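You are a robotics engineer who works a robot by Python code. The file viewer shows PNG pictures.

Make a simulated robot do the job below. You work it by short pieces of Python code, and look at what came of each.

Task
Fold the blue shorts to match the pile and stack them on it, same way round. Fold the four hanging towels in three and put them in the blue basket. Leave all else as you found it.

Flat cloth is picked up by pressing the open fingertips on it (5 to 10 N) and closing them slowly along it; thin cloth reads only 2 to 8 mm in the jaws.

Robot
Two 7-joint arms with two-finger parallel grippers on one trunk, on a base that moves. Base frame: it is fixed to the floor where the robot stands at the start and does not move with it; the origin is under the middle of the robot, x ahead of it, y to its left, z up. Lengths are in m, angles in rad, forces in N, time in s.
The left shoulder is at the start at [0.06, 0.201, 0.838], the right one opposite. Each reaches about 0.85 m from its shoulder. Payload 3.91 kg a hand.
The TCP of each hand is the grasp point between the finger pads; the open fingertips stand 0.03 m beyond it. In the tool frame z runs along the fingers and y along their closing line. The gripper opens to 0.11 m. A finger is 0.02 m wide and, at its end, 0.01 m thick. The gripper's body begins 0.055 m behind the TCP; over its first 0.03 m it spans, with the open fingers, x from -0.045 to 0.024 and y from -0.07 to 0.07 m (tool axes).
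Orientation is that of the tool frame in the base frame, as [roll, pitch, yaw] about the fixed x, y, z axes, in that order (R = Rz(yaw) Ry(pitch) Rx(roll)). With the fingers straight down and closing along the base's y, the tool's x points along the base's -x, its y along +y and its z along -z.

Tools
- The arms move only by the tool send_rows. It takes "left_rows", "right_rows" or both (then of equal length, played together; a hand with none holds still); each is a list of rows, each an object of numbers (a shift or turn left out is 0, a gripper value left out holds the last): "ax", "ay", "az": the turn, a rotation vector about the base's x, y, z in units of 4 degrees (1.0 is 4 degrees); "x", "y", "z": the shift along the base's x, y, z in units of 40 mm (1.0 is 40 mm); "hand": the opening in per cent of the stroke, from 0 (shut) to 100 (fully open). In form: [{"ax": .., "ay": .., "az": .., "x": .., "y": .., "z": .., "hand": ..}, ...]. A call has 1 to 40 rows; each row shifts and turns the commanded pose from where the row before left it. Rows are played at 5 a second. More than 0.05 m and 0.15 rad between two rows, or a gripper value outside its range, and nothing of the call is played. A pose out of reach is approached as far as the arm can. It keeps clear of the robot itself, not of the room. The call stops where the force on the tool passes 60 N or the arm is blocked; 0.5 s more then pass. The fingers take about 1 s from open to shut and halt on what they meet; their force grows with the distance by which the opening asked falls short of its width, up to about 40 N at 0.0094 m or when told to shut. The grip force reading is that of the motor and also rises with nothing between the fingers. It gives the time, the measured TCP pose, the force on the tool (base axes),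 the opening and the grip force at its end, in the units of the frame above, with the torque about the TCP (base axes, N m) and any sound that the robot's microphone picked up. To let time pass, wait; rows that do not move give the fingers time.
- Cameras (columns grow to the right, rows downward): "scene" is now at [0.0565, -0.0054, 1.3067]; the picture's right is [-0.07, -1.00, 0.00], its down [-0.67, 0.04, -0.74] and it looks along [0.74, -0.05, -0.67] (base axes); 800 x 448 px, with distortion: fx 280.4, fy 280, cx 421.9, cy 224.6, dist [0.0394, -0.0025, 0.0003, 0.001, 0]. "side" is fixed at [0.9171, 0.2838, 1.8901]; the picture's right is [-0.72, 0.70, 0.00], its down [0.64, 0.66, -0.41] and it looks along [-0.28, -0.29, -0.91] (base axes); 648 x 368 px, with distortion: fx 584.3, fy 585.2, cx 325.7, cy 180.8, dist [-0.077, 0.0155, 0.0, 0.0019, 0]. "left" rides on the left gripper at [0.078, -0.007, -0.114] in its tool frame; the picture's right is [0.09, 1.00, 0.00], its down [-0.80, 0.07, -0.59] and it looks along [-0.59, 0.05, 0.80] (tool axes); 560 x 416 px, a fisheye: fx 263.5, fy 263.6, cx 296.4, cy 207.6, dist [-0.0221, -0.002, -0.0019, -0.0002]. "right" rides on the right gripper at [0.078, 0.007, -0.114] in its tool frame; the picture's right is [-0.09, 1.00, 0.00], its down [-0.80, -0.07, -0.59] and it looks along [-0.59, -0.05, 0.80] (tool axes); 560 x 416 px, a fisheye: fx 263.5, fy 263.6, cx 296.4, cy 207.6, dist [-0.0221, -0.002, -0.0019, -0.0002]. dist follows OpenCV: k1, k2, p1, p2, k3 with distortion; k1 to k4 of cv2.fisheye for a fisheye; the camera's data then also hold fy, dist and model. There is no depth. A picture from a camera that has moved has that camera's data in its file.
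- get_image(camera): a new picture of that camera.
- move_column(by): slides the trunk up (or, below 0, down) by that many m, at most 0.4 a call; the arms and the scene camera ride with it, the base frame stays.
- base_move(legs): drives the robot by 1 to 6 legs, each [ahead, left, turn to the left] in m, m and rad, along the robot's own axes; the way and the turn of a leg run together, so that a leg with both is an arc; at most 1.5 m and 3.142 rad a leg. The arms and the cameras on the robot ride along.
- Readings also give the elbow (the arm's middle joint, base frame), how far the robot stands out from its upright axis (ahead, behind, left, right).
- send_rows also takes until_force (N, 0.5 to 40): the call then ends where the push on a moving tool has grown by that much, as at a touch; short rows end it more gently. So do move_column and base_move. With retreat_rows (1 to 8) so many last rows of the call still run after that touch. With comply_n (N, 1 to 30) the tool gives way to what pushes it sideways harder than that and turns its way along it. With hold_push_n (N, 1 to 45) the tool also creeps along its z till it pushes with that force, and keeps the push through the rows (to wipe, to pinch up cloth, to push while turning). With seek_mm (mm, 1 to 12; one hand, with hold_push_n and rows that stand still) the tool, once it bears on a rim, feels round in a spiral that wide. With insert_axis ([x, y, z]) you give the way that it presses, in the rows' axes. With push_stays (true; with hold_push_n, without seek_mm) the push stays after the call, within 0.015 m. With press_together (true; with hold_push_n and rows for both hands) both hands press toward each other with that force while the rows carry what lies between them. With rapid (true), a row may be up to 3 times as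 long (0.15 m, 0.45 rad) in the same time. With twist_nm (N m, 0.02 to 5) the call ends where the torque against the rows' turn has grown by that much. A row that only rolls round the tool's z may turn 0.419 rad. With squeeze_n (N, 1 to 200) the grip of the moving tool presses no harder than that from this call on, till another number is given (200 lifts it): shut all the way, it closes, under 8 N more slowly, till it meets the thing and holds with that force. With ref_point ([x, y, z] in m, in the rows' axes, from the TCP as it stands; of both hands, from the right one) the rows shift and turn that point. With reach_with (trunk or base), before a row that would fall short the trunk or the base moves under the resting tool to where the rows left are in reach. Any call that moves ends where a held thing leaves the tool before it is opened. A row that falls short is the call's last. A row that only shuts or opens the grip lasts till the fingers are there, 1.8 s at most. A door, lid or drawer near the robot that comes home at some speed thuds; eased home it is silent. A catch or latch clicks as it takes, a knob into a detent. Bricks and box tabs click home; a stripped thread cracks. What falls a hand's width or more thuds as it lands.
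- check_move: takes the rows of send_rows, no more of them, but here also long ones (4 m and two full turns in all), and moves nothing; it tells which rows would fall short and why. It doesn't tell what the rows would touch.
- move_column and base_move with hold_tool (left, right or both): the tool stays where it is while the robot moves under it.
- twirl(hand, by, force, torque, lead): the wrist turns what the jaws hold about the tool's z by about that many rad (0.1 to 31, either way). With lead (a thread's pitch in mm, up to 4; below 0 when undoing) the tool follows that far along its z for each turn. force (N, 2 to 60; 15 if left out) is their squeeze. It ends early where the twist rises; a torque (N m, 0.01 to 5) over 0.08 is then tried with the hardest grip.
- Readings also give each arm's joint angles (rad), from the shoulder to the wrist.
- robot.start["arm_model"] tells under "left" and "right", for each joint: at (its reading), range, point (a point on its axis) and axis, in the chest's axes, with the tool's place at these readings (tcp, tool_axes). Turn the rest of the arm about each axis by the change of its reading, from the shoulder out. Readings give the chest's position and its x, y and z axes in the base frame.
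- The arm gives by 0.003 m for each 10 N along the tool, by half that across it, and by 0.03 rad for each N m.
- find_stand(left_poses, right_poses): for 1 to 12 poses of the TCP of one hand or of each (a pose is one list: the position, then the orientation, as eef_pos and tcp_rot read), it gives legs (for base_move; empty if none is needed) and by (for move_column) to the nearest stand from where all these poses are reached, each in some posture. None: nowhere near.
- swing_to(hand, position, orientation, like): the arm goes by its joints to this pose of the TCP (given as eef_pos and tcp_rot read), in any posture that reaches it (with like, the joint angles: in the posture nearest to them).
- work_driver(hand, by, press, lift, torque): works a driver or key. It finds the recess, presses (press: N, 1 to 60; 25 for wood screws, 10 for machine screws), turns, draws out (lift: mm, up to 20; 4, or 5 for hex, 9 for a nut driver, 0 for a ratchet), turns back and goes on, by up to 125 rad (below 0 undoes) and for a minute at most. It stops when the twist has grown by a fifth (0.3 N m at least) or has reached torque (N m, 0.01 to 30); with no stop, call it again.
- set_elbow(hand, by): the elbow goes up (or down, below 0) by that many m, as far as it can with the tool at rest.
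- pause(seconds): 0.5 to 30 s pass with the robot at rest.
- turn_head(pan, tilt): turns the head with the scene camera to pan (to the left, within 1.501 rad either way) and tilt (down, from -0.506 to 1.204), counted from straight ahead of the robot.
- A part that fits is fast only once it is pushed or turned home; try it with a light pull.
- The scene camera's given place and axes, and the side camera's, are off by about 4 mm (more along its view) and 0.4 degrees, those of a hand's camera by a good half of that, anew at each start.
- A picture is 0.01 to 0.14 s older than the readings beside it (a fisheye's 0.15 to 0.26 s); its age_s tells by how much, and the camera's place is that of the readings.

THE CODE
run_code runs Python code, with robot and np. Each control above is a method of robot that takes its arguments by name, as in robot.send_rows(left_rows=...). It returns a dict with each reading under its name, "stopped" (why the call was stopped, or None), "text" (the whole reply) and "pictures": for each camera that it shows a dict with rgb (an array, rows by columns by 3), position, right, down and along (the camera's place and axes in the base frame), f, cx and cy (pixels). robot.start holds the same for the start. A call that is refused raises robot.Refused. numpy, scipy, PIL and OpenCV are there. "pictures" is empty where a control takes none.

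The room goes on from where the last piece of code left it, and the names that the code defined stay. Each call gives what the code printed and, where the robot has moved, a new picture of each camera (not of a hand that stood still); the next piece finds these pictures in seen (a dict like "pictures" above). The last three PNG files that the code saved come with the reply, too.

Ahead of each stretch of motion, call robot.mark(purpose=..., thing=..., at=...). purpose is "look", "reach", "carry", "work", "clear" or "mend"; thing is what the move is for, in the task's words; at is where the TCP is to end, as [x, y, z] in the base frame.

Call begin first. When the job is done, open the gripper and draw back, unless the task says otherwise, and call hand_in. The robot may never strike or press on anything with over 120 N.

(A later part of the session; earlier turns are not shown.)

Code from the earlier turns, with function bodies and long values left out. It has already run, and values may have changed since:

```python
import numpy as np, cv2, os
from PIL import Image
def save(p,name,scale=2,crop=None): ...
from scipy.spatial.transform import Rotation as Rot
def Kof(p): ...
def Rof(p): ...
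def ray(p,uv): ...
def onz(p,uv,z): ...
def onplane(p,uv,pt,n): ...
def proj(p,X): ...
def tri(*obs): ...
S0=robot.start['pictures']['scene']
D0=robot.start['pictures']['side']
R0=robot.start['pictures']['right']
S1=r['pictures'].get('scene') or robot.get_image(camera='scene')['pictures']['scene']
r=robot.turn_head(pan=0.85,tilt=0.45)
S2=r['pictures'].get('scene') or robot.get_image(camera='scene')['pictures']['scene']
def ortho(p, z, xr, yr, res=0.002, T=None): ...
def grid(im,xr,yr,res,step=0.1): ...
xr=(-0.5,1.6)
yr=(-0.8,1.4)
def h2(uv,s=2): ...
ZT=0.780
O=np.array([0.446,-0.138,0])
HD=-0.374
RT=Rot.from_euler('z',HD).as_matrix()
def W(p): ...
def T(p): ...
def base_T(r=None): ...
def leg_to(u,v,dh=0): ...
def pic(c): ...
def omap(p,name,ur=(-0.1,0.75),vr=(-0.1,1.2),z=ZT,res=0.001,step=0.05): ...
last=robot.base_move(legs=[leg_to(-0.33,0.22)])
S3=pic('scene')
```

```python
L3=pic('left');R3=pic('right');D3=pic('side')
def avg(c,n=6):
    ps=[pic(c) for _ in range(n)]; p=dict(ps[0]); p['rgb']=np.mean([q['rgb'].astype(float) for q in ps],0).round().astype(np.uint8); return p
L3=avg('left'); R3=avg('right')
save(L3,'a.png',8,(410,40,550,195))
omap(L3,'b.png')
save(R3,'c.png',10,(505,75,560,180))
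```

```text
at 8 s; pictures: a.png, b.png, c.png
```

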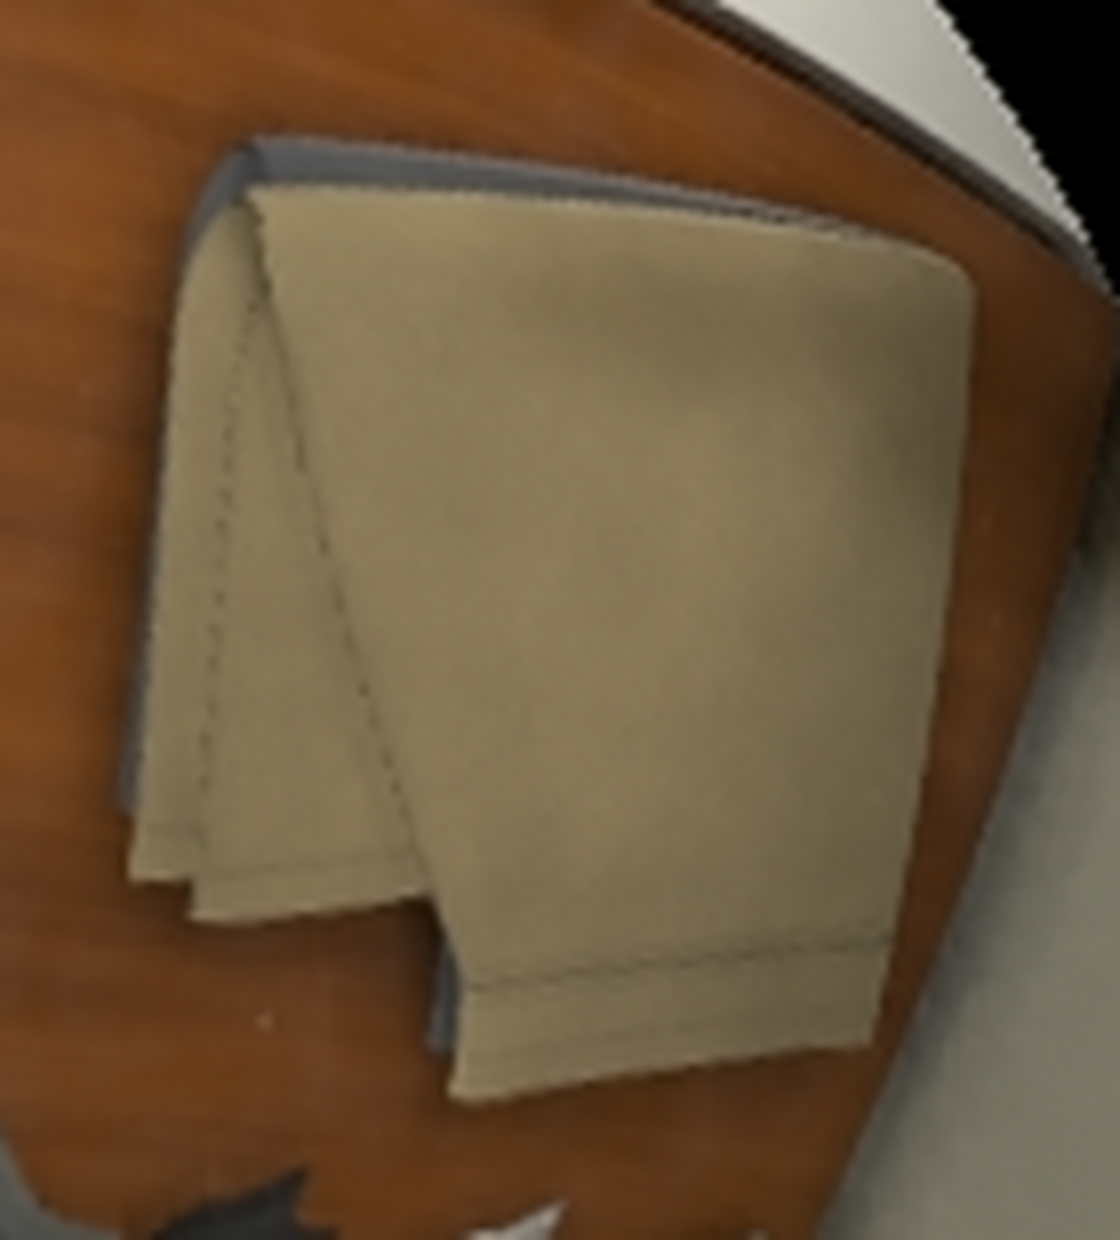

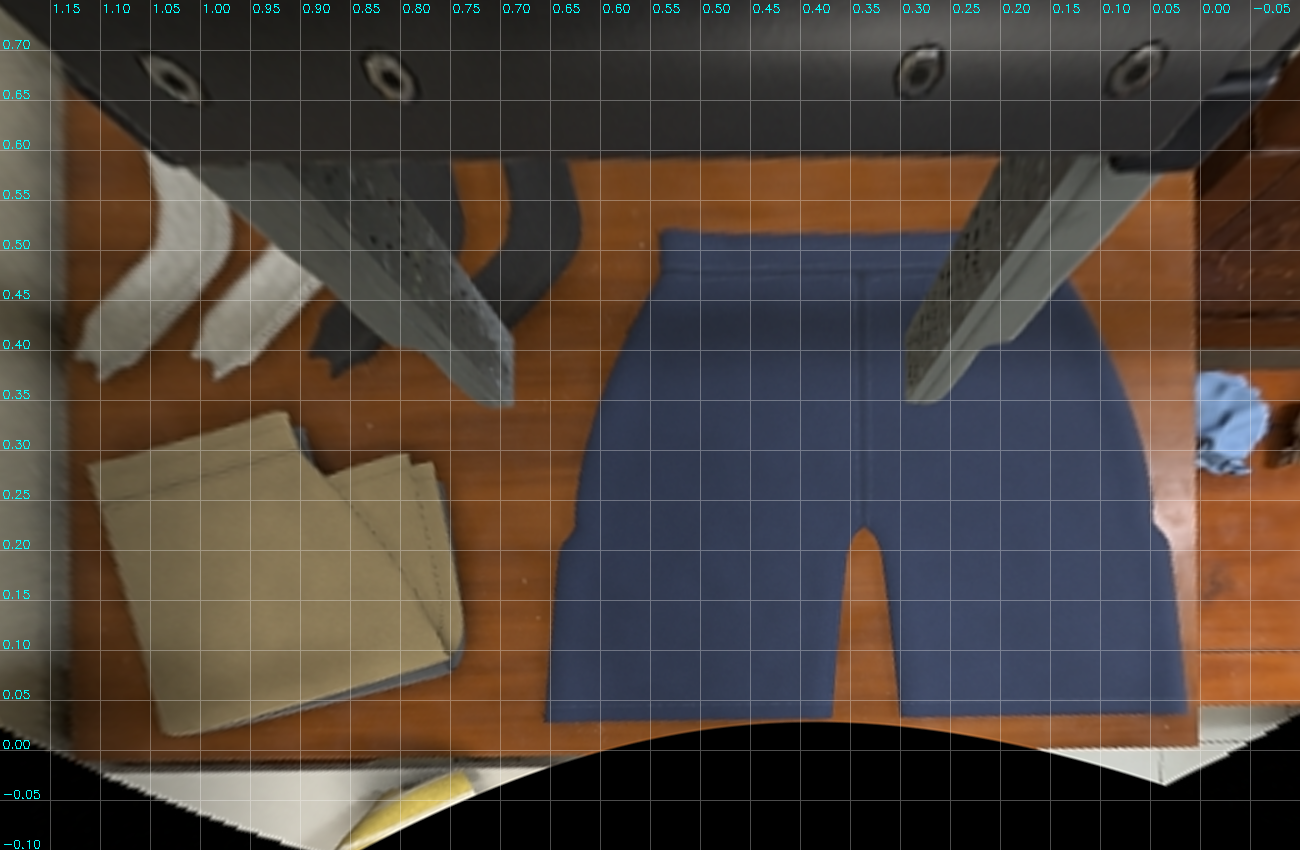

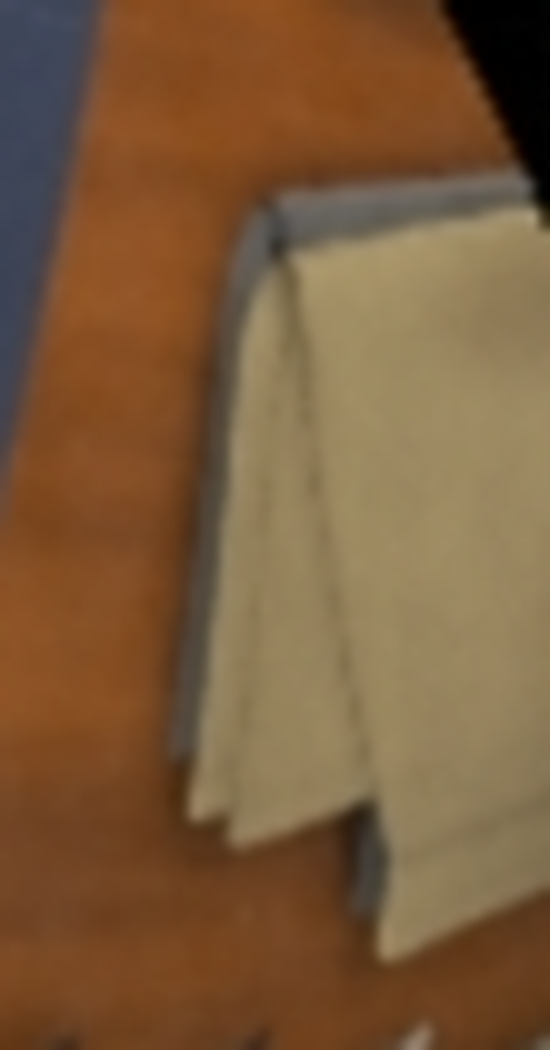

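```python
def triT(*o):
    X,e=tri(*o); return T(X),e
print('blue back-left(near robot) top',triT((S2,h2((786,271))),(S3,h2((517,488)))))
print('blue back-far top',triT((S2,h2((951,262))),(S3,h2((734,424))),(S1,h2((212,516)))))
print('blue front-near top',triT((S2,h2((836,302))),(S3,h2((588,589)))))
print('blue front-near bottom',triT((S2,h2((838,339))),(S3,h2((598,629)))))
print('pink front far top',triT((S2,h2((815,307))),(S3,h2((560,610)))))
print('pink front near top',triT((S2,h2((582,323))),(S3,h2((62,823)))))
print('rail end',triT((S2,h2((1268,190))),(S3,h2((1035,373))),(S1,h2((584,421)))))
print('rail mount',triT((S2,h2((1377,180))),(S3,h2((1106,344)))))
print('green bl',triT((S2,h2((1501,381))),(S3,h2((1253,585))),(S1,h2((751,538))),(D0,h2((322,689)))))
print('green br',triT((S3,h2((1542,714))),(S1,h2((884,551)))))
print('orange br',triT((S2,h2((1435,368))),(S3,h2((1200,566))),(S1,h2((721,538)))))
def c8(uv,o,s): return (np.array(uv,float)+.5)/s-.5+np.array(o)
for nm,a,b in [('waist outer',(452,1100),(382,962)),('hem1',(190,918),(228,848)),('hem2',(130,878),(190,822)),('fold outer',(248,188),(290,255)),('grey fold outer',(250,138),(268,195))]:
    print(nm,triT((L3,c8(a,(410,40),8)),(R3,c8(b,(505,75),10))))
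print('hem1',triT((L3,c8((190,918),(410,40),8)),(S3,h2((912,651)))), 'hem2',triT((L3,c8((130,878),(410,40),8)),(S3,h2((920,662)))))
print('fold centre',triT((L3,c8((965,270),(410,40),8)),(S2,h2((908,455))),(S3,h2((722,650)))))
```

```text
blue back-left(near robot) top (array([-0.1848,  1.1257,  1.1732]), [0.0, 0.0])
blue back-far top (array([0.1636, 1.1166, 1.1768]), [0.0028, 0.0001, 0.0027])
blue front-near top (array([-0.1845,  0.8413,  1.1679]), [0.0013, 0.0013])
blue front-near bottom (array([-0.1841,  0.8373,  1.1136]), [0.0023, 0.0023])
pink front far top (array([-0.218 ,  0.8329,  1.1641]), [0.0004, 0.0004])
pink front near top (array([-0.5297,  0.8372,  1.1645]), [0.001, 0.001])
rail end (array([0.4496, 0.7102, 1.3097]), [0.003, 0.0009, 0.0038])
rail mount (array([0.6717, 0.7106, 1.3136]), [0.0028, 0.0028])
green bl (array([0.4407, 0.3809, 1.1197]), [0.0042, 0.0012, 0.0032, 0.0006])
green br (array([0.4394, 0.1564, 1.1166]), [0.0026, 0.0026])
orange br (array([0.4419, 0.4376, 1.1161]), [0.0022, 0.0004, 0.0025])
waist outer (array([0.3287, 0.8962, 0.8018]), [0.0007, 0.0007])
hem1 (array([0.2889, 0.7801, 0.7987]), [0.0006, 0.0006])
hem2 (array([0.2822, 0.7596, 0.7946]), [0.0005, 0.0005])
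fold outer (array([0.0917, 0.7387, 0.8013]), [0.0008, 0.0008])
grey fold outer (array([0.0779, 0.7489, 0.7795]), [0.0005, 0.0005])
hem1 (array([0.2845, 0.7722, 0.813 ]), [0.0013, 0.0013]) hem2 (array([0.2752, 0.7464, 0.8155]), [0.0003, 0.0003])
fold centre (array([0.0252, 0.9903, 0.8155]), [0.0038, 0.0054, 0.0066])
at 8 s; pictures: none, as the robot has not moved
```

```python
import time
from scipy.optimize import least_squares
from scipy.spatial.transform import Slerp
AM=robot.start['arm_model']
def fk(h,q):
    m=AM[h]; R=np.eye(3); t=np.zeros(3); pts=[]
    for i in range(7):
        p=np.array(m['point'][i]); a=np.array(m['axis'][i]); a=a/np.linalg.norm(a)
        pts.append(R@p+t)
        Ri=Rot.from_rotvec(a*(q[i]-m['at'][i])).as_matrix()
        t=R@(p-Ri@p)+t; R=R@Ri
    return R@np.array(m['tcp'])+t, R@np.array(m['tool_axes']).T, np.array(pts)
def chest_now():
    return T(last['chest position']), RT.T@np.array(last['chest axes']).T
def chest_at(u,v,hd,z): return np.array([u,v,z]), Rot.from_euler('z',np.radians(hd)).as_matrix()
def cur(h): return T(last[h+'_eef_pos']), RT.T@Rot.from_euler('xyz',last[h+'_tcp_rot']).as_matrix()
def ori(az=0,tilt=0,roll=0):
    # fingers down, leaned by tilt so that they point toward azimuth az (table frame); roll about tool z. roll 0: camera on the near/under side
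    B=np.diag([-1.,1,-1])
    return Rot.from_euler('z',az,degrees=True).as_matrix()@Rot.from_euler('y',-tilt,degrees=True).as_matrix()@B@Rot.from_euler('z',roll,degrees=True).as_matrix()
def ik(h,p,R,ch,q0=None,w=0.02):
    c,C=ch; pl=C.T@(np.array(p)-c); Rl=C.T@R; m=AM[h]
    q0=np.array(last[h+'_joint angles'] if q0 is None else q0); lo,hi=np.array(m['range']).T
    def f(q):
        a,b,_=fk(h,q); return np.r_[(a-pl)*10,Rot.from_matrix(b@Rl.T).as_rotvec()*2,w*(q-q0)]
    s=least_squares(f,np.clip(q0,lo+.03,hi-.03),bounds=(lo+.02,hi-.02),max_nfev=60)
    e=f(s.x); pts=fk(h,s.x)[2]@C.T+c
    return s.x,np.linalg.norm(e[:3])/10,np.linalg.norm(e[3:6])/2,pts
for h in ('left','right'):
    c,C=chest_now(); a,b,pts=fk(h,last[h+'_joint angles']); print(C@a+c,cur(h)[0],Rot.from_matrix(C@b@cur(h)[1].T).magnitude()); print(pts@C.T+c)
omap(L3,'a.png',(-0.05,0.4),(0.68,1.15),z=0.802,res=0.0005)
omap(R3,'b.png',(-0.05,0.7),(-0.1,0.8),z=0.783,res=0.001)
omap(D0,'c.png',(-0.05,0.7),(-0.1,0.8),z=0.783,res=0.001)
```

```text
[0.1848 0.4712 1.1654] [0.1863 0.4709 1.1641] 0.003796400448930294
[[-0.2715  0.3666  0.9269]
 [-0.2717  0.4217  1.0781]
 [-0.228   0.446   1.1663]
 [-0.1259  0.5027  1.3721]
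 [-0.0266  0.4926  1.3715]
 [ 0.1845  0.4711  1.3704]
 [ 0.1846  0.4711  1.3004]]
[0.0819 0.0593 1.2425] [0.0839 0.0596 1.2412] 0.003348252402471435
[[-0.2708  0.0741  0.9267]
 [-0.2708  0.0189  1.0778]
 [-0.2491 -0.0075  1.1733]
 [-0.1985 -0.069   1.3961]
 [-0.109  -0.028   1.4126]
 [ 0.0813  0.0591  1.4475]
 [ 0.0816  0.0592  1.3775]]
at 8 s; pictures: a.png, b.png, c.png
```

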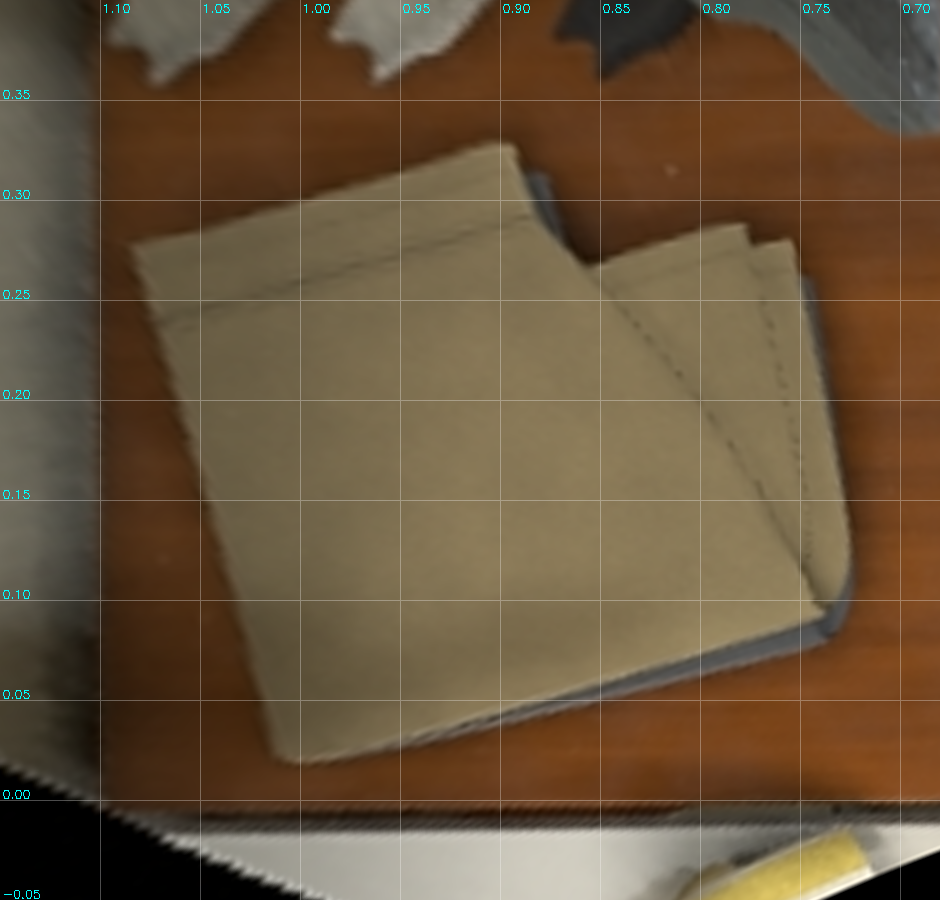

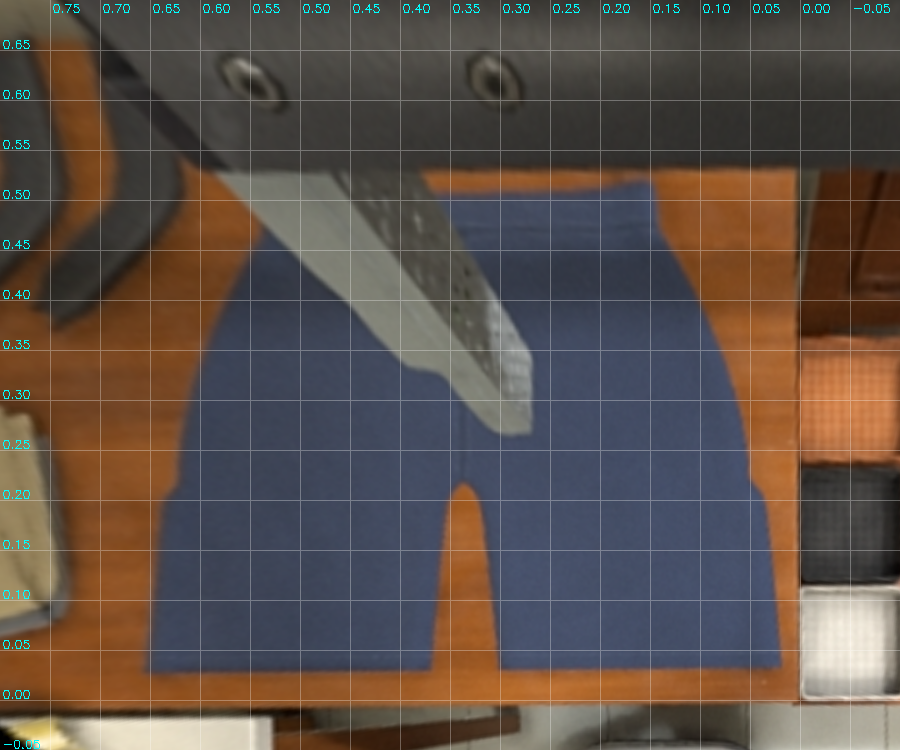

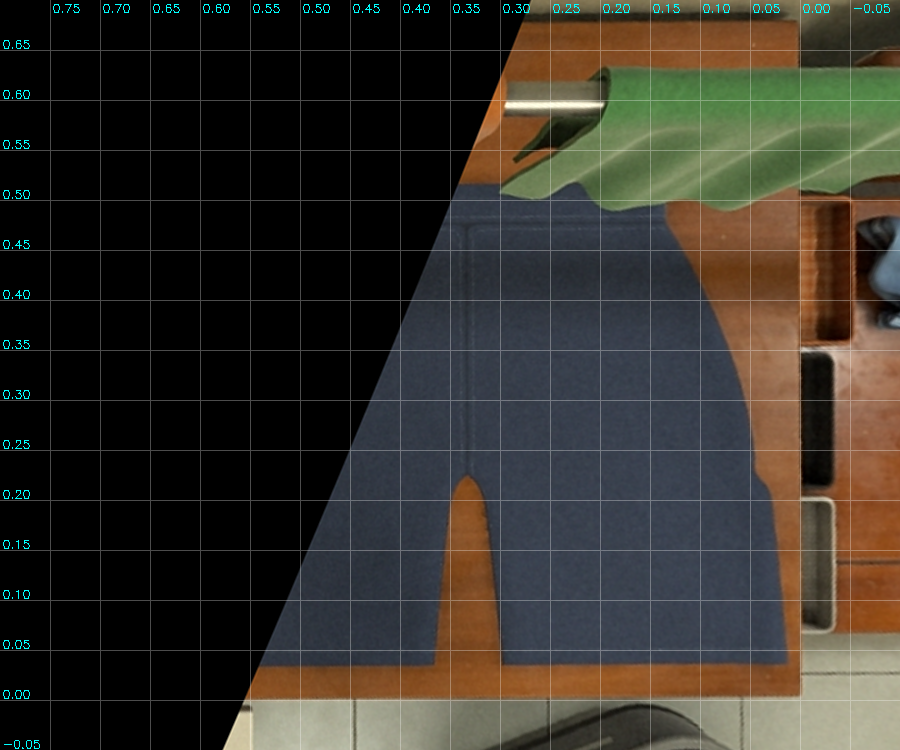

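```python
ims=[]
for p,(x,y,h) in ((D0,(0.0006,-0.0011,0.001)),(D3,last['robot x, y, heading'])):
    row=[]
    for z in (0.12,0.2,0.28):
        Rr=Rot.from_euler('z',h).as_matrix()
        row.append(grid(ortho(p,z,(-0.35,0.4),(-0.38,0.38),0.0015,lambda P:P@Rr.T+[x,y,0]),(-0.35,0.4),(-0.38,0.38),0.0015,0.1))
    ims.append(np.hstack(row))
Image.fromarray(np.vstack(ims)).save('a.png')
print(T(onz(R3,(312,8),0)), [T(onz(R3,uv,0)) for uv in [(398,30),(115,37)]])
save(R3,'b.png',3,(0,0,560,200))
```

```text
[-0.1669  0.1555  0.    ] [array([-0.0595,  0.585 ,  0.    ]), array([-0.28  , -0.9413,  0.    ])]
at 8 s; pictures: a.png, b.png
```

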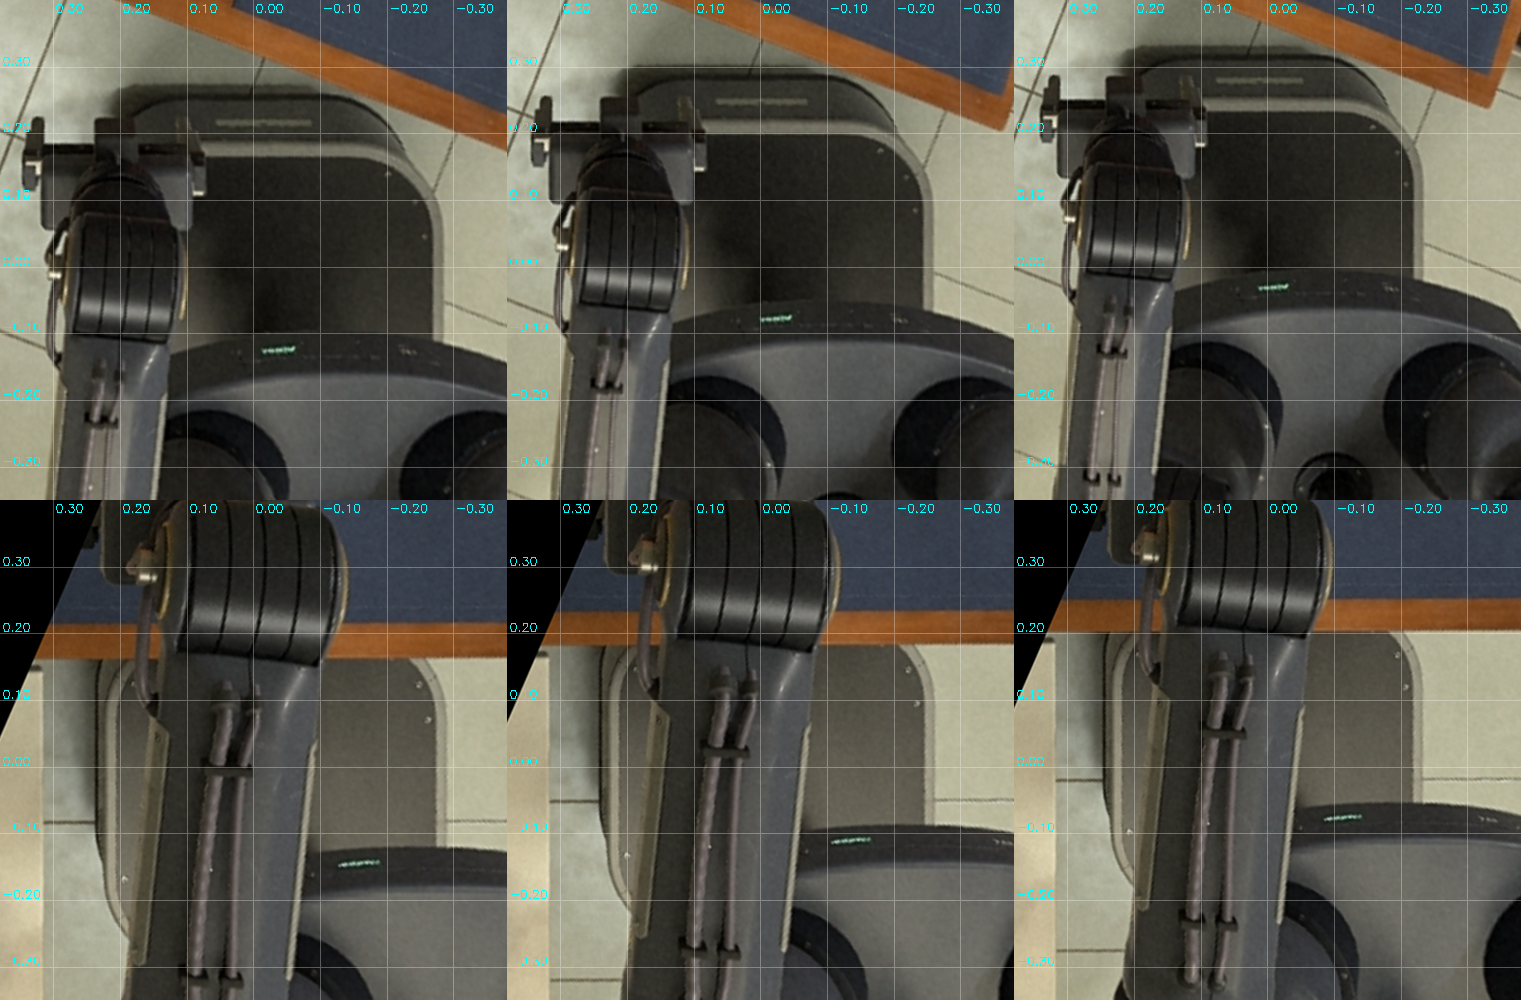

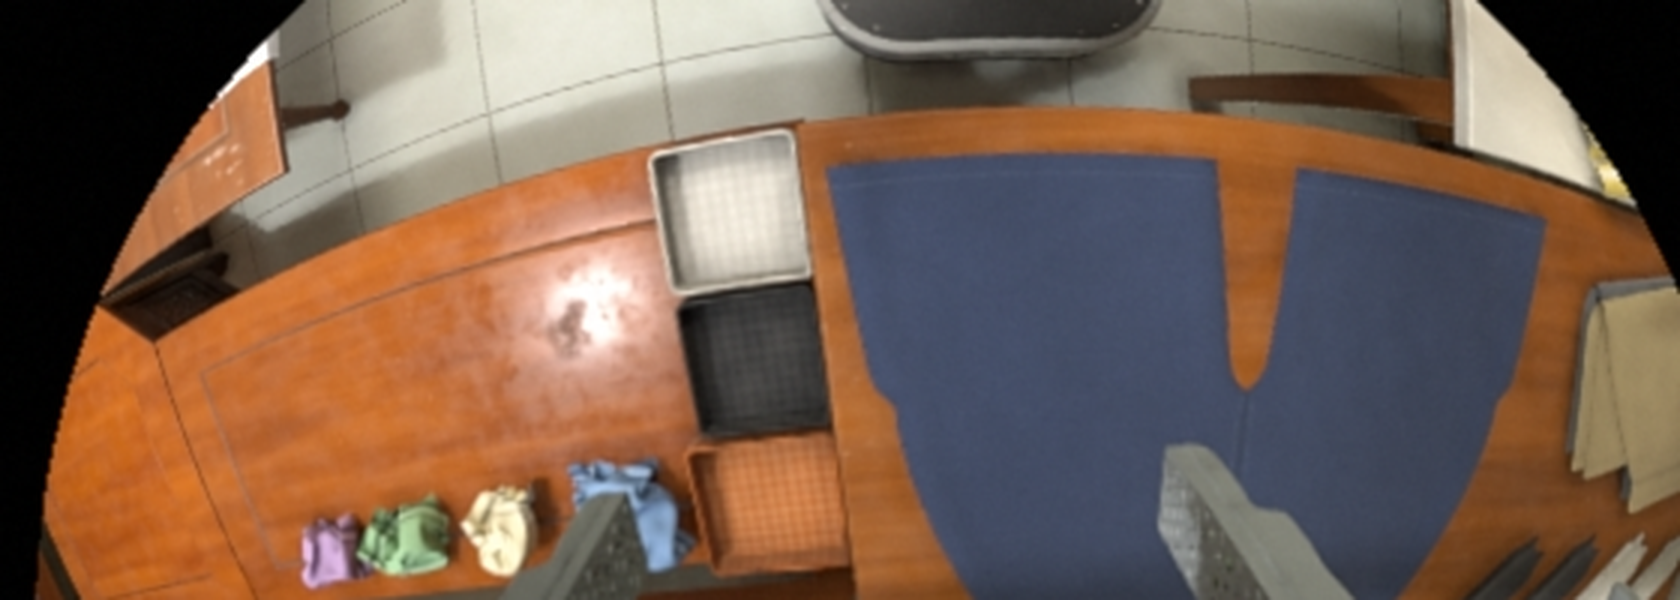

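```python
def segd(a,b,c,d,n=12):
    s=np.linspace(0,1,n)[:,None]; P=a+(b-a)*s; Q=c+(d-c)*s
    return np.linalg.norm(P[:,None]-Q[None],axis=2).min()
def caps(pts,p,R):
    z=R[:,2]; b=p-0.075*z
    return [('sh',pts[0],pts[1],.07),('up',pts[1],pts[3],.06),('fore',pts[3],pts[5],.055),('wr',pts[5],p-0.11*z,.048),('body',b-.055*R[:,1],b+.055*R[:,1],.035),('cam',p-0.114*z+.06*R[:,0],p-0.114*z+.08*R[:,0],.028),('fing',p-0.05*z,p+0.02*z,.012)]
BOX={'shelf':([-0.57,0.815,1.085],[0.19,1.14,1.11]),'baskets':([-0.54,0.835,1.11],[0.17,1.13,1.175]),'towels':([0.42,-0.45,1.11],[0.48,0.72,1.33]),'wallL':([-2,1.135,0],[1,1.3,2]),'wallB':([0.68,-2,0],[0.9,1.3,2])}
def boxd(a,b,lo,hi,n=15):
    P=a+(b-a)*np.linspace(0,1,n)[:,None]; return np.linalg.norm(np.maximum(0,np.maximum(np.array(lo)-P,P-np.array(hi))),axis=1).min()
def envc(C,skip=()): return min((round(float(boxd(a,b,*B)-r),3),n,k) for n,a,b,r in C for k,B in BOX.items() if k not in skip)
def selfc(A,B): return min((round(float(segd(a,b,c,d)-r-s),3),n,m) for n,a,b,r in A for m,c,d,s in B if not(n=='sh' and m=='sh'))
def basec(u,v,hd):
    Rr=Rot.from_euler('z',hd,degrees=True).as_matrix()[:2,:2]; out=[]
    for lo,hi in (([0.015,0.02],[0.06,0.065]),([-0.09,0.56],[-0.045,0.605]),([0.0,-1.2],[0.5,-0.03])):
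        G=np.array([[x,y] for x in np.linspace(lo[0],hi[0],8) for y in np.linspace(lo[1],hi[1],40)]); q=np.abs((G-[u,v])@Rr)-[0.28-.08,0.235-.08]
        out.append(round(float((np.linalg.norm(np.maximum(q,0),axis=1)-.08).min()),3))
    return out
def sim(st,path,q=None,show=True,skip=()):
    ch=chest_at(*st); q=dict(q or {h:last[h+'_joint angles'] for h in ('left','right')})
    if show: print('stand',st,'base clear',basec(*st[:3]))
    for L,Rr in path:
        s='';C={}
        for h,x in (('left',L),('right',Rr)):
            if x is None: continue
            q[h],e1,e2,pts=ik(h,x[0],x[1],ch,q[h]); C[h]=caps(pts,np.array(x[0]),x[1])
            s+='%s %s e%.3f/%.2f d%.2f q6 %.2f q7 %.2f %s | '%(h[0],np.round(x[0],2),e1,e2,np.linalg.norm(pts[5]-pts[1]),q[h][5],q[h][6],envc(C[h],skip))
        if len(C)==2: s+=str(selfc(C['left'],C['right']))
        if show: print(s)
    return q
def tip(p,R): return (np.array(p,float)-0.03*R[:,2],R)
def Ru(a): return Rot.from_euler('x',a,degrees=True).as_matrix()
for st in [(-0.26,0.25,25,1.13),(-0.24,0.24,30,1.13),(-0.27,0.2,20,1.13)]:
    path=[]
    for th in np.radians([0,45,90,135,160,180]):
        path.append((tip([0.06,0.335+0.285*np.cos(th),0.78+0.25*np.sin(th)],ori(0,0)),tip([0.49,0.335+0.165*np.cos(th),0.78+0.145*np.sin(th)],Ru(30*th/np.pi)@ori(15,42))))
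    sim(st,path)
```

```text
stand (-0.26, 0.25, 25, 1.13) base clear [0.049, 0.021, 0.129]
l [0.06 0.62 0.81] e0.000/0.00 d0.40 q6 0.39 q7 0.07 (0.137, 'fore', 'shelf') | r [0.47 0.49 0.8 ] e0.000/0.00 d0.61 q6 0.33 q7 1.03 (0.115, 'fore', 'towels') | (0.183, 'fore', 'fore')
l [0.06 0.54 0.99] e0.000/0.00 d0.37 q6 0.77 q7 0.19 (0.19, 'body', 'shelf') | r [0.47 0.44 0.9 ] e0.000/0.00 d0.55 q6 0.11 q7 1.01 (0.046, 'fore', 'towels') | (0.153, 'fore', 'fore')
l [0.06 0.34 1.06] e0.000/0.00 d0.40 q6 1.00 q7 0.64 (0.288, 'sh', 'shelf') | r [0.47 0.32 0.95] e0.000/0.00 d0.49 q6 -0.14 q7 0.96 (0.03, 'wr', 'towels') | (0.066, 'fore', 'up')
l [0.06 0.13 0.99] e0.000/0.00 d0.48 q6 0.95 q7 0.96 (0.288, 'sh', 'shelf') | r [0.47 0.2  0.9 ] e0.000/0.00 d0.47 q6 -0.46 q7 1.07 (0.058, 'fore', 'towels') | (-0.062, 'fore', 'up')
l [0.06 0.07 0.9 ] e0.000/0.00 d0.53 q6 0.88 q7 1.02 (0.288, 'sh', 'shelf') | r [0.47 0.17 0.85] e0.000/0.00 d0.49 q6 -0.62 q7 1.07 (0.083, 'fore', 'towels') | (-0.064, 'fore', 'up')
l [0.06 0.05 0.81] e0.000/0.00 d0.55 q6 0.79 q7 1.04 (0.288, 'sh', 'shelf') | r [0.47 0.15 0.8 ] e0.000/0.00 d0.51 q6 -0.71 q7 1.07 (0.103, 'fore', 'towels') | (-0.044, 'fore', 'up')
stand (-0.24, 0.24, 30, 1.13) base clear [0.044, 0.022, 0.119]
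l [0.06 0.62 0.81] e0.000/0.00 d0.41 q6 0.41 q7 0.05 (0.138, 'fore', 'shelf') | r [0.47 0.49 0.8 ] e0.000/0.00 d0.59 q6 0.20 q7 1.02 (0.113, 'fore', 'towels') | (0.17, 'fore', 'fore')
l [0.06 0.54 0.99] e0.000/0.00 d0.37 q6 0.78 q7 0.16 (0.19, 'body', 'shelf') | r [0.47 0.44 0.9 ] e0.000/0.00 d0.52 q6 0.01 q7 0.95 (0.046, 'fore', 'towels') | (0.138, 'fore', 'fore')
l [0.06 0.34 1.06] e0.000/0.00 d0.39 q6 0.99 q7 0.62 (0.302, 'sh', 'shelf') | r [0.47 0.32 0.95] e0.000/0.00 d0.46 q6 -0.25 q7 0.92 (0.03, 'wr', 'towels') | (0.053, 'fore', 'up')
l [0.06 0.13 0.99] e0.000/0.00 d0.47 q6 0.93 q7 0.95 (0.302, 'sh', 'shelf') | r [0.47 0.2  0.9 ] e0.000/0.00 d0.44 q6 -0.59 q7 1.01 (0.055, 'fore', 'towels') | (-0.078, 'fore', 'up')
l [0.06 0.07 0.9 ] e0.000/0.00 d0.51 q6 0.85 q7 1.02 (0.302, 'sh', 'shelf') | r [0.47 0.17 0.85] e0.000/0.00 d0.46 q6 -0.76 q7 1.02 (0.073, 'fore', 'towels') | (-0.082, 'fore', 'up')
l [0.06 0.05 0.81] e0.000/0.00 d0.54 q6 0.76 q7 1.04 (0.302, 'sh', 'shelf') | r [0.47 0.15 0.8 ] e0.000/0.00 d0.48 q6 -0.85 q7 1.02 (0.085, 'fore', 'towels') | (-0.061, 'fore', 'up')
stand (-0.27, 0.2, 20, 1.13) base clear [-0.007, 0.073, 0.073]
l [0.06 0.62 0.81] e0.000/0.00 d0.42 q6 0.43 q7 -0.07 (0.142, 'fore', 'shelf') | r [0.47 0.49 0.8 ] e0.015/0.04 d0.65 q6 0.61 q7 0.78 (0.128, 'fore', 'towels') | (0.195, 'body', 'fore')
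l [0.06 0.54 0.99] e0.000/0.00 d0.37 q6 0.79 q7 0.07 (0.19, 'body', 'shelf') | r [0.47 0.44 0.9 ] e0.000/0.00 d0.61 q6 0.36 q7 0.92 (0.046, 'fore', 'towels') | (0.164, 'body', 'fore')
l [0.06 0.34 1.06] e0.000/0.00 d0.38 q6 0.99 q7 0.58 (0.305, 'fore', 'towels') | r [0.47 0.32 0.95] e0.000/0.00 d0.53 q6 0.02 q7 0.87 (0.03, 'wr', 'towels') | (0.102, 'fore', 'up')
l [0.06 0.13 0.99] e0.000/0.00 d0.44 q6 0.89 q7 0.96 (0.305, 'fore', 'towels') | r [0.47 0.2  0.9 ] e0.000/0.00 d0.50 q6 -0.25 q7 0.92 (0.059, 'fore', 'towels') | (-0.008, 'fore', 'up')
l [0.06 0.07 0.9 ] e0.000/0.00 d0.49 q6 0.78 q7 1.05 (0.305, 'fore', 'towels') | r [0.47 0.17 0.85] e0.000/0.00 d0.51 q6 -0.40 q7 0.96 (0.09, 'fore', 'towels') | (-0.019, 'fore', 'up')
l [0.06 0.05 0.81] e0.000/0.00 d0.51 q6 0.68 q7 1.07 (0.317, 'fore', 'towels') | r [0.47 0.15 0.8 ] e0.000/0.00 d0.53 q6 -0.49 q7 0.99 (0.115, 'fore', 'towels') | (-0.002, 'fore', 'up')
at 8 s; pictures: none, as the robot has not moved
```

```python
def interp(p0,R0_,h0,wps,vmax=0.036,wmax=0.12):
    pass
def smooth_path(P,Rs,n,ease=True):
    # spline through waypoints; returns n poses (without the start)
    from scipy.interpolate import PchipInterpolator,CubicSpline
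    P=np.array(P,float); rot=Rot.from_matrix(np.array(Rs))
    d=np.r_[0,np.cumsum([max(np.linalg.norm(P[i+1]-P[i]),0.3*(rot[i+1]*rot[i].inv()).magnitude(),1e-4) for i in range(len(P)-1)])]
    t=np.arange(1,n+1)/n
    if ease and n>3:
        a=min(0.3,2.5/n); vv=1/(1-a); t=np.where(t<a,vv*t**2/(2*a),np.where(t>1-a,1-vv*(1-t)**2/(2*a),vv*(t-a/2)))
    s=np.clip(t*d[-1],0,d[-1])
    return PchipInterpolator(d,P)(s),Slerp(d,rot)(s).as_matrix(),d[-1]
def torows(p,R,PP,RR,HH=None):
    rows=[]
    for i,(q,Q) in enumerate(zip(PP,RR)):
        d=RT@(np.array(q)-p)/0.04; w=RT@Rot.from_matrix(Q@R.T).as_rotvec()/np.radians(4)
        r=dict(x=float(d[0]),y=float(d[1]),z=float(d[2]),ax=float(w[0]),ay=float(w[1]),az=float(w[2]))
        if HH is not None and HH[i] is not None: r['hand']=float(np.clip(HH[i],0,100))
        rows.append(r); p,R=np.array(q),Q
    return rows
def plan(L=None,R=None,step=0.034,n=None,hl=None,hr=None,ease=True):
    spec={h:w for h,w in (('left',L),('right',R)) if w is not None}; H={'left':hl,'right':hr}
    st={h:cur(h) for h in spec}
    PR={h:([st[h][0]]+[w[0] for w in spec[h]],[st[h][1]]+[w[1] for w in spec[h]]) for h in spec}
    if n is None: n=max(2,int(np.ceil(max(smooth_path(*PR[h],2)[2] for h in spec)/step))+(2 if ease else 0))
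    while True:
        out={}
        for h in spec:
            PP,RR,_=smooth_path(*PR[h],n,ease); HH=None
            if H[h] is not None:
                h0=last[h+'_opening']/0.11*100; k=max(1,min(n-1,int(abs(H[h]-h0)/6))); HH=[h0+(H[h]-h0)*min(1,(i+1)/k) for i in range(n)]
            out[h+'_rows']=torows(*st[h],PP,RR,HH)
        if all(np.hypot(np.hypot(r['x'],r['y']),r['z'])<1.22 and np.linalg.norm([r['ax'],r['ay'],r['az']])<2.1 for v in out.values() for r in v): return out
        n+=1
def status():
    s='t=%.1f stopped=%s base=%s chestz=%.3f\n'%(last['time'],last['stopped'],np.round(base_T()*[1,1,57.3],3),last['chest position'][2]); C={}
    for h in ('left','right'):
        p,R=cur(h); c,Cm=chest_now(); pts=fk(h,last[h+'_joint angles'])[2]@Cm.T+c; C[h]=caps(pts,p,R)
        s+=' %s tip=%s dir=%s F=%s open=%.4f grip=%.1f q=%s elbow=%s env=%s\n'%(h,p+0.03*R[:,2],np.round(R[:,2],2),np.round(RT.T@last[h+'_wrist_force'],1),last[h+'_opening'],last[h+'_grasp_force'],np.round(last[h+'_joint angles'],2),np.round(T(last[h+'_elbow']),2),envc(C[h]))
    extra=[l for l in last['text'].split('\n') if not l.startswith(('time','left_','right_','trunk','robot x','stands','chest','head'))]
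    print(s+' self=%s'%(selfc(C['left'],C['right']),),extra)
def send(rows,**kw):
    global last
    n=len(next(iter(rows.values())))
    for i in range(0,n,40):
        last=robot.send_rows(**{k:v[i:i+40] for k,v in rows.items()},**kw)
        if last['stopped']: break
    return last
def mark(purpose,thing,at=None):
    robot.mark(purpose=purpose,thing=thing,**({} if at is None else dict(at=[round(float(a),4) for a in W(at)])))
def check(L=None,R=None):
    kw={}
    for h,w in (('left',L),('right',R)):
        if w is not None: kw[h+'_rows']=torows(*cur(h),[x[0] for x in w],[x[1] for x in w])
    r=robot.check_move(**kw); print(r['text']); return r
mark('reach','blue shorts',[0.06,0.62,0.81])
last=robot.base_move(legs=[leg_to(-0.265,0.25,np.radians(23))])
last=robot.turn_head(pan=-0.15,tilt=0.9)
status()
PL=[];PRr=[]
for th in np.radians([0,45,90,120,140,160,180]):
    PL.append(tip([0.06,0.335+0.285*np.cos(th),0.79+0.24*np.sin(th)],ori(0,0)));PRr.append(tip([0.495,0.335+0.165*np.cos(th),0.79+0.135*np.sin(th)],Ru(35*th/np.pi)@ori(10,45)))
r=check(PL,PRr); print(r.keys())
```

```text
t=12.1 stopped=None base=[-0.27   0.248 23.321] chestz=1.078
 left tip=[0.1099 0.6865 1.1332] dir=[-0. -0. -1.] F=[0.3 0.  0.1] open=0.1102 grip=0.0 q=[-0.17  0.46 -0.08  1.16 -0.31  1.56  0.1 ] elbow=[-0.19  0.59  1.37] env=(0.082, 'body', 'baskets')
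 right tip=[0.1793 0.2681 1.2108] dir=[-0. -0. -1.] F=[ 0.2  0.4 -0.1] open=0.1102 grip=0.1 q=[-0.35  0.23  0.11  1.33 -0.34  1.73  0.43] elbow=[-0.03  0.04  1.4 ] env=(0.184, 'body', 'towels')
 self=(0.248, 'sh', 'up') []
left hand would fall short: row 4, 5, 6, 7 (row 4: the arm would meet the other arm; short by 0.026 m and 0.0 rad; another posture of the arm reaches the last pose; with reach_with the robot looks for a place from which the rows are in reach)
dict_keys(['stopped', 'text', 'left hand would fall short', 'pictures'])
at 12 s; pictures: scene, right, left, side
```

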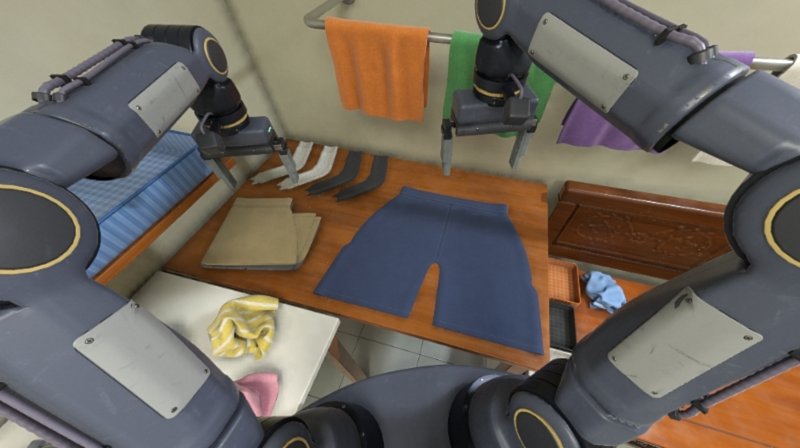

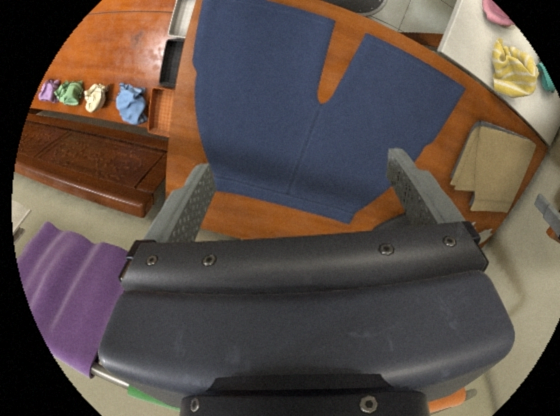

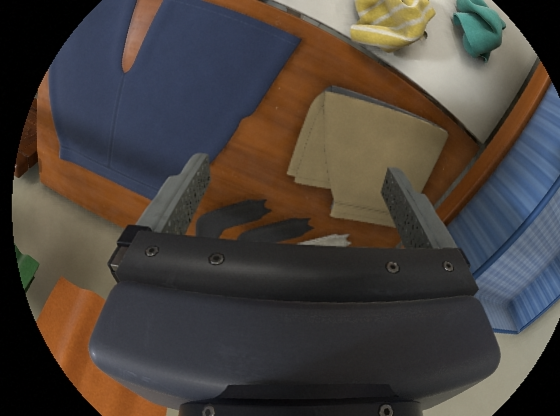

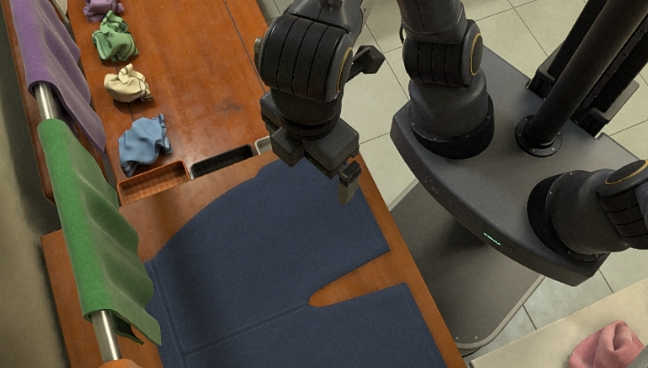

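```python
S4=avg('scene');L4=avg('left');R4=avg('right')
def rel(w,st):
    # poses as seen from stand st, put in front of the present stand
    if w is None: return None
    c,C=chest_at(*st); c2,C2=chest_now(); return [(C2@C.T@(p-c)+c2,C2@C.T@R) for p,R in w]
def Rz(a): return Rot.from_euler('z',a,degrees=True).as_matrix()
def foldpath(ths,lt=0,raz=10,rroll=35,ru=0.495):
    PL=[];PR=[]
    for th in np.radians(ths):
        PL.append(tip([0.06,0.335+0.285*np.cos(th),0.79+0.24*np.sin(th)],Ru(lt*min(1,th/2))@ori(0,0)));PR.append(tip([ru,0.335+0.165*np.cos(th),0.79+0.135*np.sin(th)],Ru(rroll*th/np.pi)@ori(raz,45)))
    return PL,PR
ths=[0,45,90,110,130,150,165,180]
for lt in (-25,-45):
    for raz in (10,35):
        print(lt,raz); check(*foldpath(ths,lt,raz))
for st in [(-0.33,0.05,20,1.078),(-0.33,0.0,25,1.078),(-0.31,0.08,10,1.078),(-0.35,-0.05,30,1.078)]:
    for lt in (0,-25):
        print(st,lt,basec(*st[:3])); a,b=foldpath([100,115,130,150,165,180],lt); check(rel(a,st),rel(b,st))
```

```text
-25 10
every row is in reach
-25 35
every row is in reach
-45 10
left hand would fall short: row 8 (row 8: the arm would meet the robot's body; short by 0.031 m and 0.0 rad; the last pose is in reach with the trunk moved by -0.05 m; with reach_with the robot looks for a place from which the rows are in reach)
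-45 35
left hand would fall short: row 8 (row 8: the arm would meet the robot's body; short by 0.031 m and 0.0 rad; the last pose is in reach with the trunk moved by -0.05 m; with reach_with the robot looks for a place from which the rows are in reach)
(-0.33, 0.05, 20, 1.078) 0 [0.034, 0.234, 0.009]
every row is in reach
(-0.33, 0.05, 20, 1.078) -25 [0.034, 0.234, 0.009]
every row is in reach
(-0.33, 0.0, 25, 1.078) 0 [0.041, 0.277, 0.003]
every row is in reach
(-0.33, 0.0, 25, 1.078) -25 [0.041, 0.277, 0.003]
every row is in reach
(-0.31, 0.08, 10, 1.078) 0 [0.03, 0.217, 0.006]
every row is in reach
(-0.31, 0.08, 10, 1.078) -25 [0.03, 0.217, 0.006]
every row is in reach
(-0.35, -0.05, 30, 1.078) 0 [0.071, 0.33, 0.019]
right hand would fall short: row 1, 2 (row 1: joint 4 at its end (1 is at the shoulder); short by 0.036 m and 0.07 rad; another posture of the arm reaches the last pose; with reach_with the robot looks for a place from which the rows are in reach)
(-0.35, -0.05, 30, 1.078) -25 [0.071, 0.33, 0.019]
right hand would fall short: row 1, 2 (row 1: joint 4 at its end (1 is at the shoulder); short by 0.036 m and 0.07 rad; another posture of the arm reaches the last pose; with reach_with the robot looks for a place from which the rows are in reach)
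at 12 s; pictures: scene, side
```

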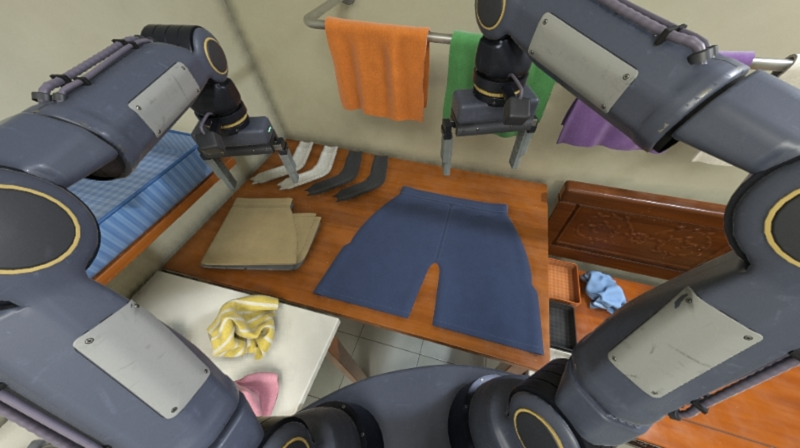

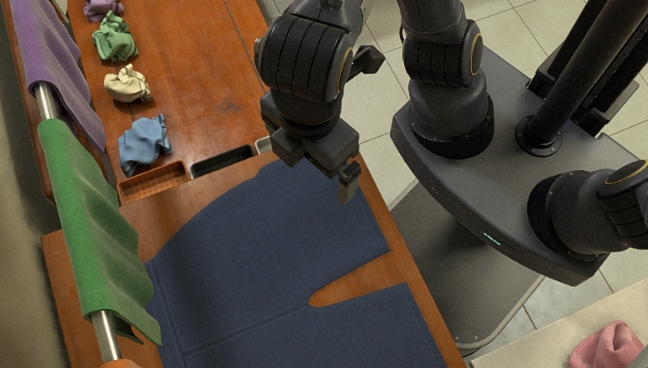

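```python
RL0=ori(-90,25); RR0=ori(62,47)
gl=np.array([0.074,0.633,0.0]); gr=np.array([0.482,0.523,0.0])
def up(p,z): return np.array([p[0],p[1],z])
PL=[tip(up(gl,0.80),RL0)];PRr=[tip(up(gr,0.80),RR0)]
for th in np.radians([0,30,60,90,120,150,165,180]):
    s=np.sin(th); f=th/np.pi
    PL.append(tip([0.099,0.335+0.298*np.cos(th),0.787+0.25*s],RL0));PRr.append(tip([0.46,0.335+0.2*np.cos(th),0.787+0.16*s],ori(62-22*s,47+18*s+8*f)))
check(PL,PRr)
q=sim((*base_T()*[1,1,57.3],1.078),list(zip(PL,PRr)))
wl=[tip([0.08,0.64,0.97],ori(-50,14)),tip(up(gl,0.805),RL0)]
wr=[tip([0.33,0.42,0.98],ori(45,30)),tip(up(gr,0.805),RR0)]
q=sim((*base_T()*[1,1,57.3],1.078),list(zip(wl,wr)))
Image.fromarray(np.hstack([omap(p,None,(0,0.6),(0.4,0.75),0.783) for p in (S4,L4,R4,L3)])).save('a.png')
```

```text
every row is in reach
stand (np.float64(-0.270287292053367), np.float64(0.24799584624436344), np.float64(23.3211), 1.078) base clear [0.046, 0.027, 0.127]
l [0.07 0.65 0.83] e0.000/0.00 d0.47 q6 0.97 q7 -1.83 (0.02, 'fore', 'shelf') | r [0.47 0.5  0.82] e0.000/0.00 d0.62 q6 0.46 q7 -0.73 (0.086, 'fore', 'towels') | (0.248, 'sh', 'up')
l [0.1  0.65 0.81] e0.000/0.00 d0.49 q6 0.99 q7 -1.83 (0.021, 'fore', 'shelf') | r [0.45 0.52 0.81] e0.000/0.00 d0.61 q6 0.37 q7 -0.66 (0.102, 'fore', 'towels') | (0.219, 'body', 'body')
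l [0.1  0.61 0.94] e0.000/0.00 d0.46 q6 1.13 q7 -1.71 (0.069, 'fore', 'shelf') | r [0.44 0.49 0.88] e0.000/0.00 d0.55 q6 -0.05 q7 -0.51 (0.085, 'fore', 'towels') | (0.207, 'body', 'body')
l [0.1  0.5  1.03] e0.000/0.00 d0.44 q6 1.16 q7 -1.44 (0.157, 'up', 'baskets') | r [0.44 0.42 0.94] e0.000/0.00 d0.49 q6 -0.33 q7 -0.49 (0.087, 'wr', 'towels') | (0.195, 'body', 'body')
l [0.1  0.35 1.06] e0.000/0.00 d0.43 q6 1.06 q7 -1.08 (0.211, 'up', 'baskets') | r [0.44 0.32 0.96] e0.000/0.00 d0.44 q6 -0.41 q7 -0.41 (0.08, 'wr', 'towels') | (0.161, 'body', 'fore')
l [0.1  0.2  1.03] e0.000/0.00 d0.45 q6 0.89 q7 -0.78 (0.231, 'body', 'towels') | r [0.44 0.22 0.94] e0.000/0.00 d0.44 q6 -0.17 q7 -0.42 (0.094, 'wr', 'towels') | (0.127, 'body', 'sh')
l [0.1  0.09 0.94] e0.000/0.00 d0.49 q6 0.70 q7 -0.64 (0.25, 'body', 'towels') | r [0.44 0.14 0.88] e0.000/0.00 d0.48 q6 -0.59 q7 0.69 (0.101, 'fore', 'towels') | (0.074, 'body', 'up')
l [0.1  0.06 0.88] e0.000/0.00 d0.50 q6 0.61 q7 -0.62 (0.269, 'fore', 'towels') | r [0.45 0.12 0.84] e0.000/0.00 d0.51 q6 -0.71 q7 0.82 (0.103, 'fore', 'towels') | (0.059, 'fore', 'up')
l [0.1  0.05 0.81] e0.000/0.00 d0.51 q6 0.52 q7 -0.63 (0.284, 'fore', 'towels') | r [0.45 0.11 0.8 ] e0.000/0.00 d0.54 q6 -0.81 q7 0.91 (0.105, 'fore', 'towels') | (0.068, 'fore', 'up')
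stand (np.float64(-0.270287292053367), np.float64(0.24799584624436344), np.float64(23.3211), 1.078) base clear [0.046, 0.027, 0.127]
l [0.08 0.65 1.  ] e0.000/0.00 d0.43 q6 0.94 q7 -1.18 (0.061, 'cam', 'shelf') | r [0.32 0.41 1.01] e0.000/0.00 d0.47 q6 0.55 q7 0.23 (0.061, 'body', 'towels') | (0.232, 'wr', 'body')
l [0.07 0.65 0.83] e0.000/0.00 d0.47 q6 0.93 q7 -1.94 (0.029, 'fore', 'shelf') | r [0.47 0.5  0.83] e0.000/0.00 d0.62 q6 0.47 q7 -0.68 (0.082, 'fore', 'towels') | (0.248, 'sh', 'up')
at 12 s; pictures: scene, side, a.png
```

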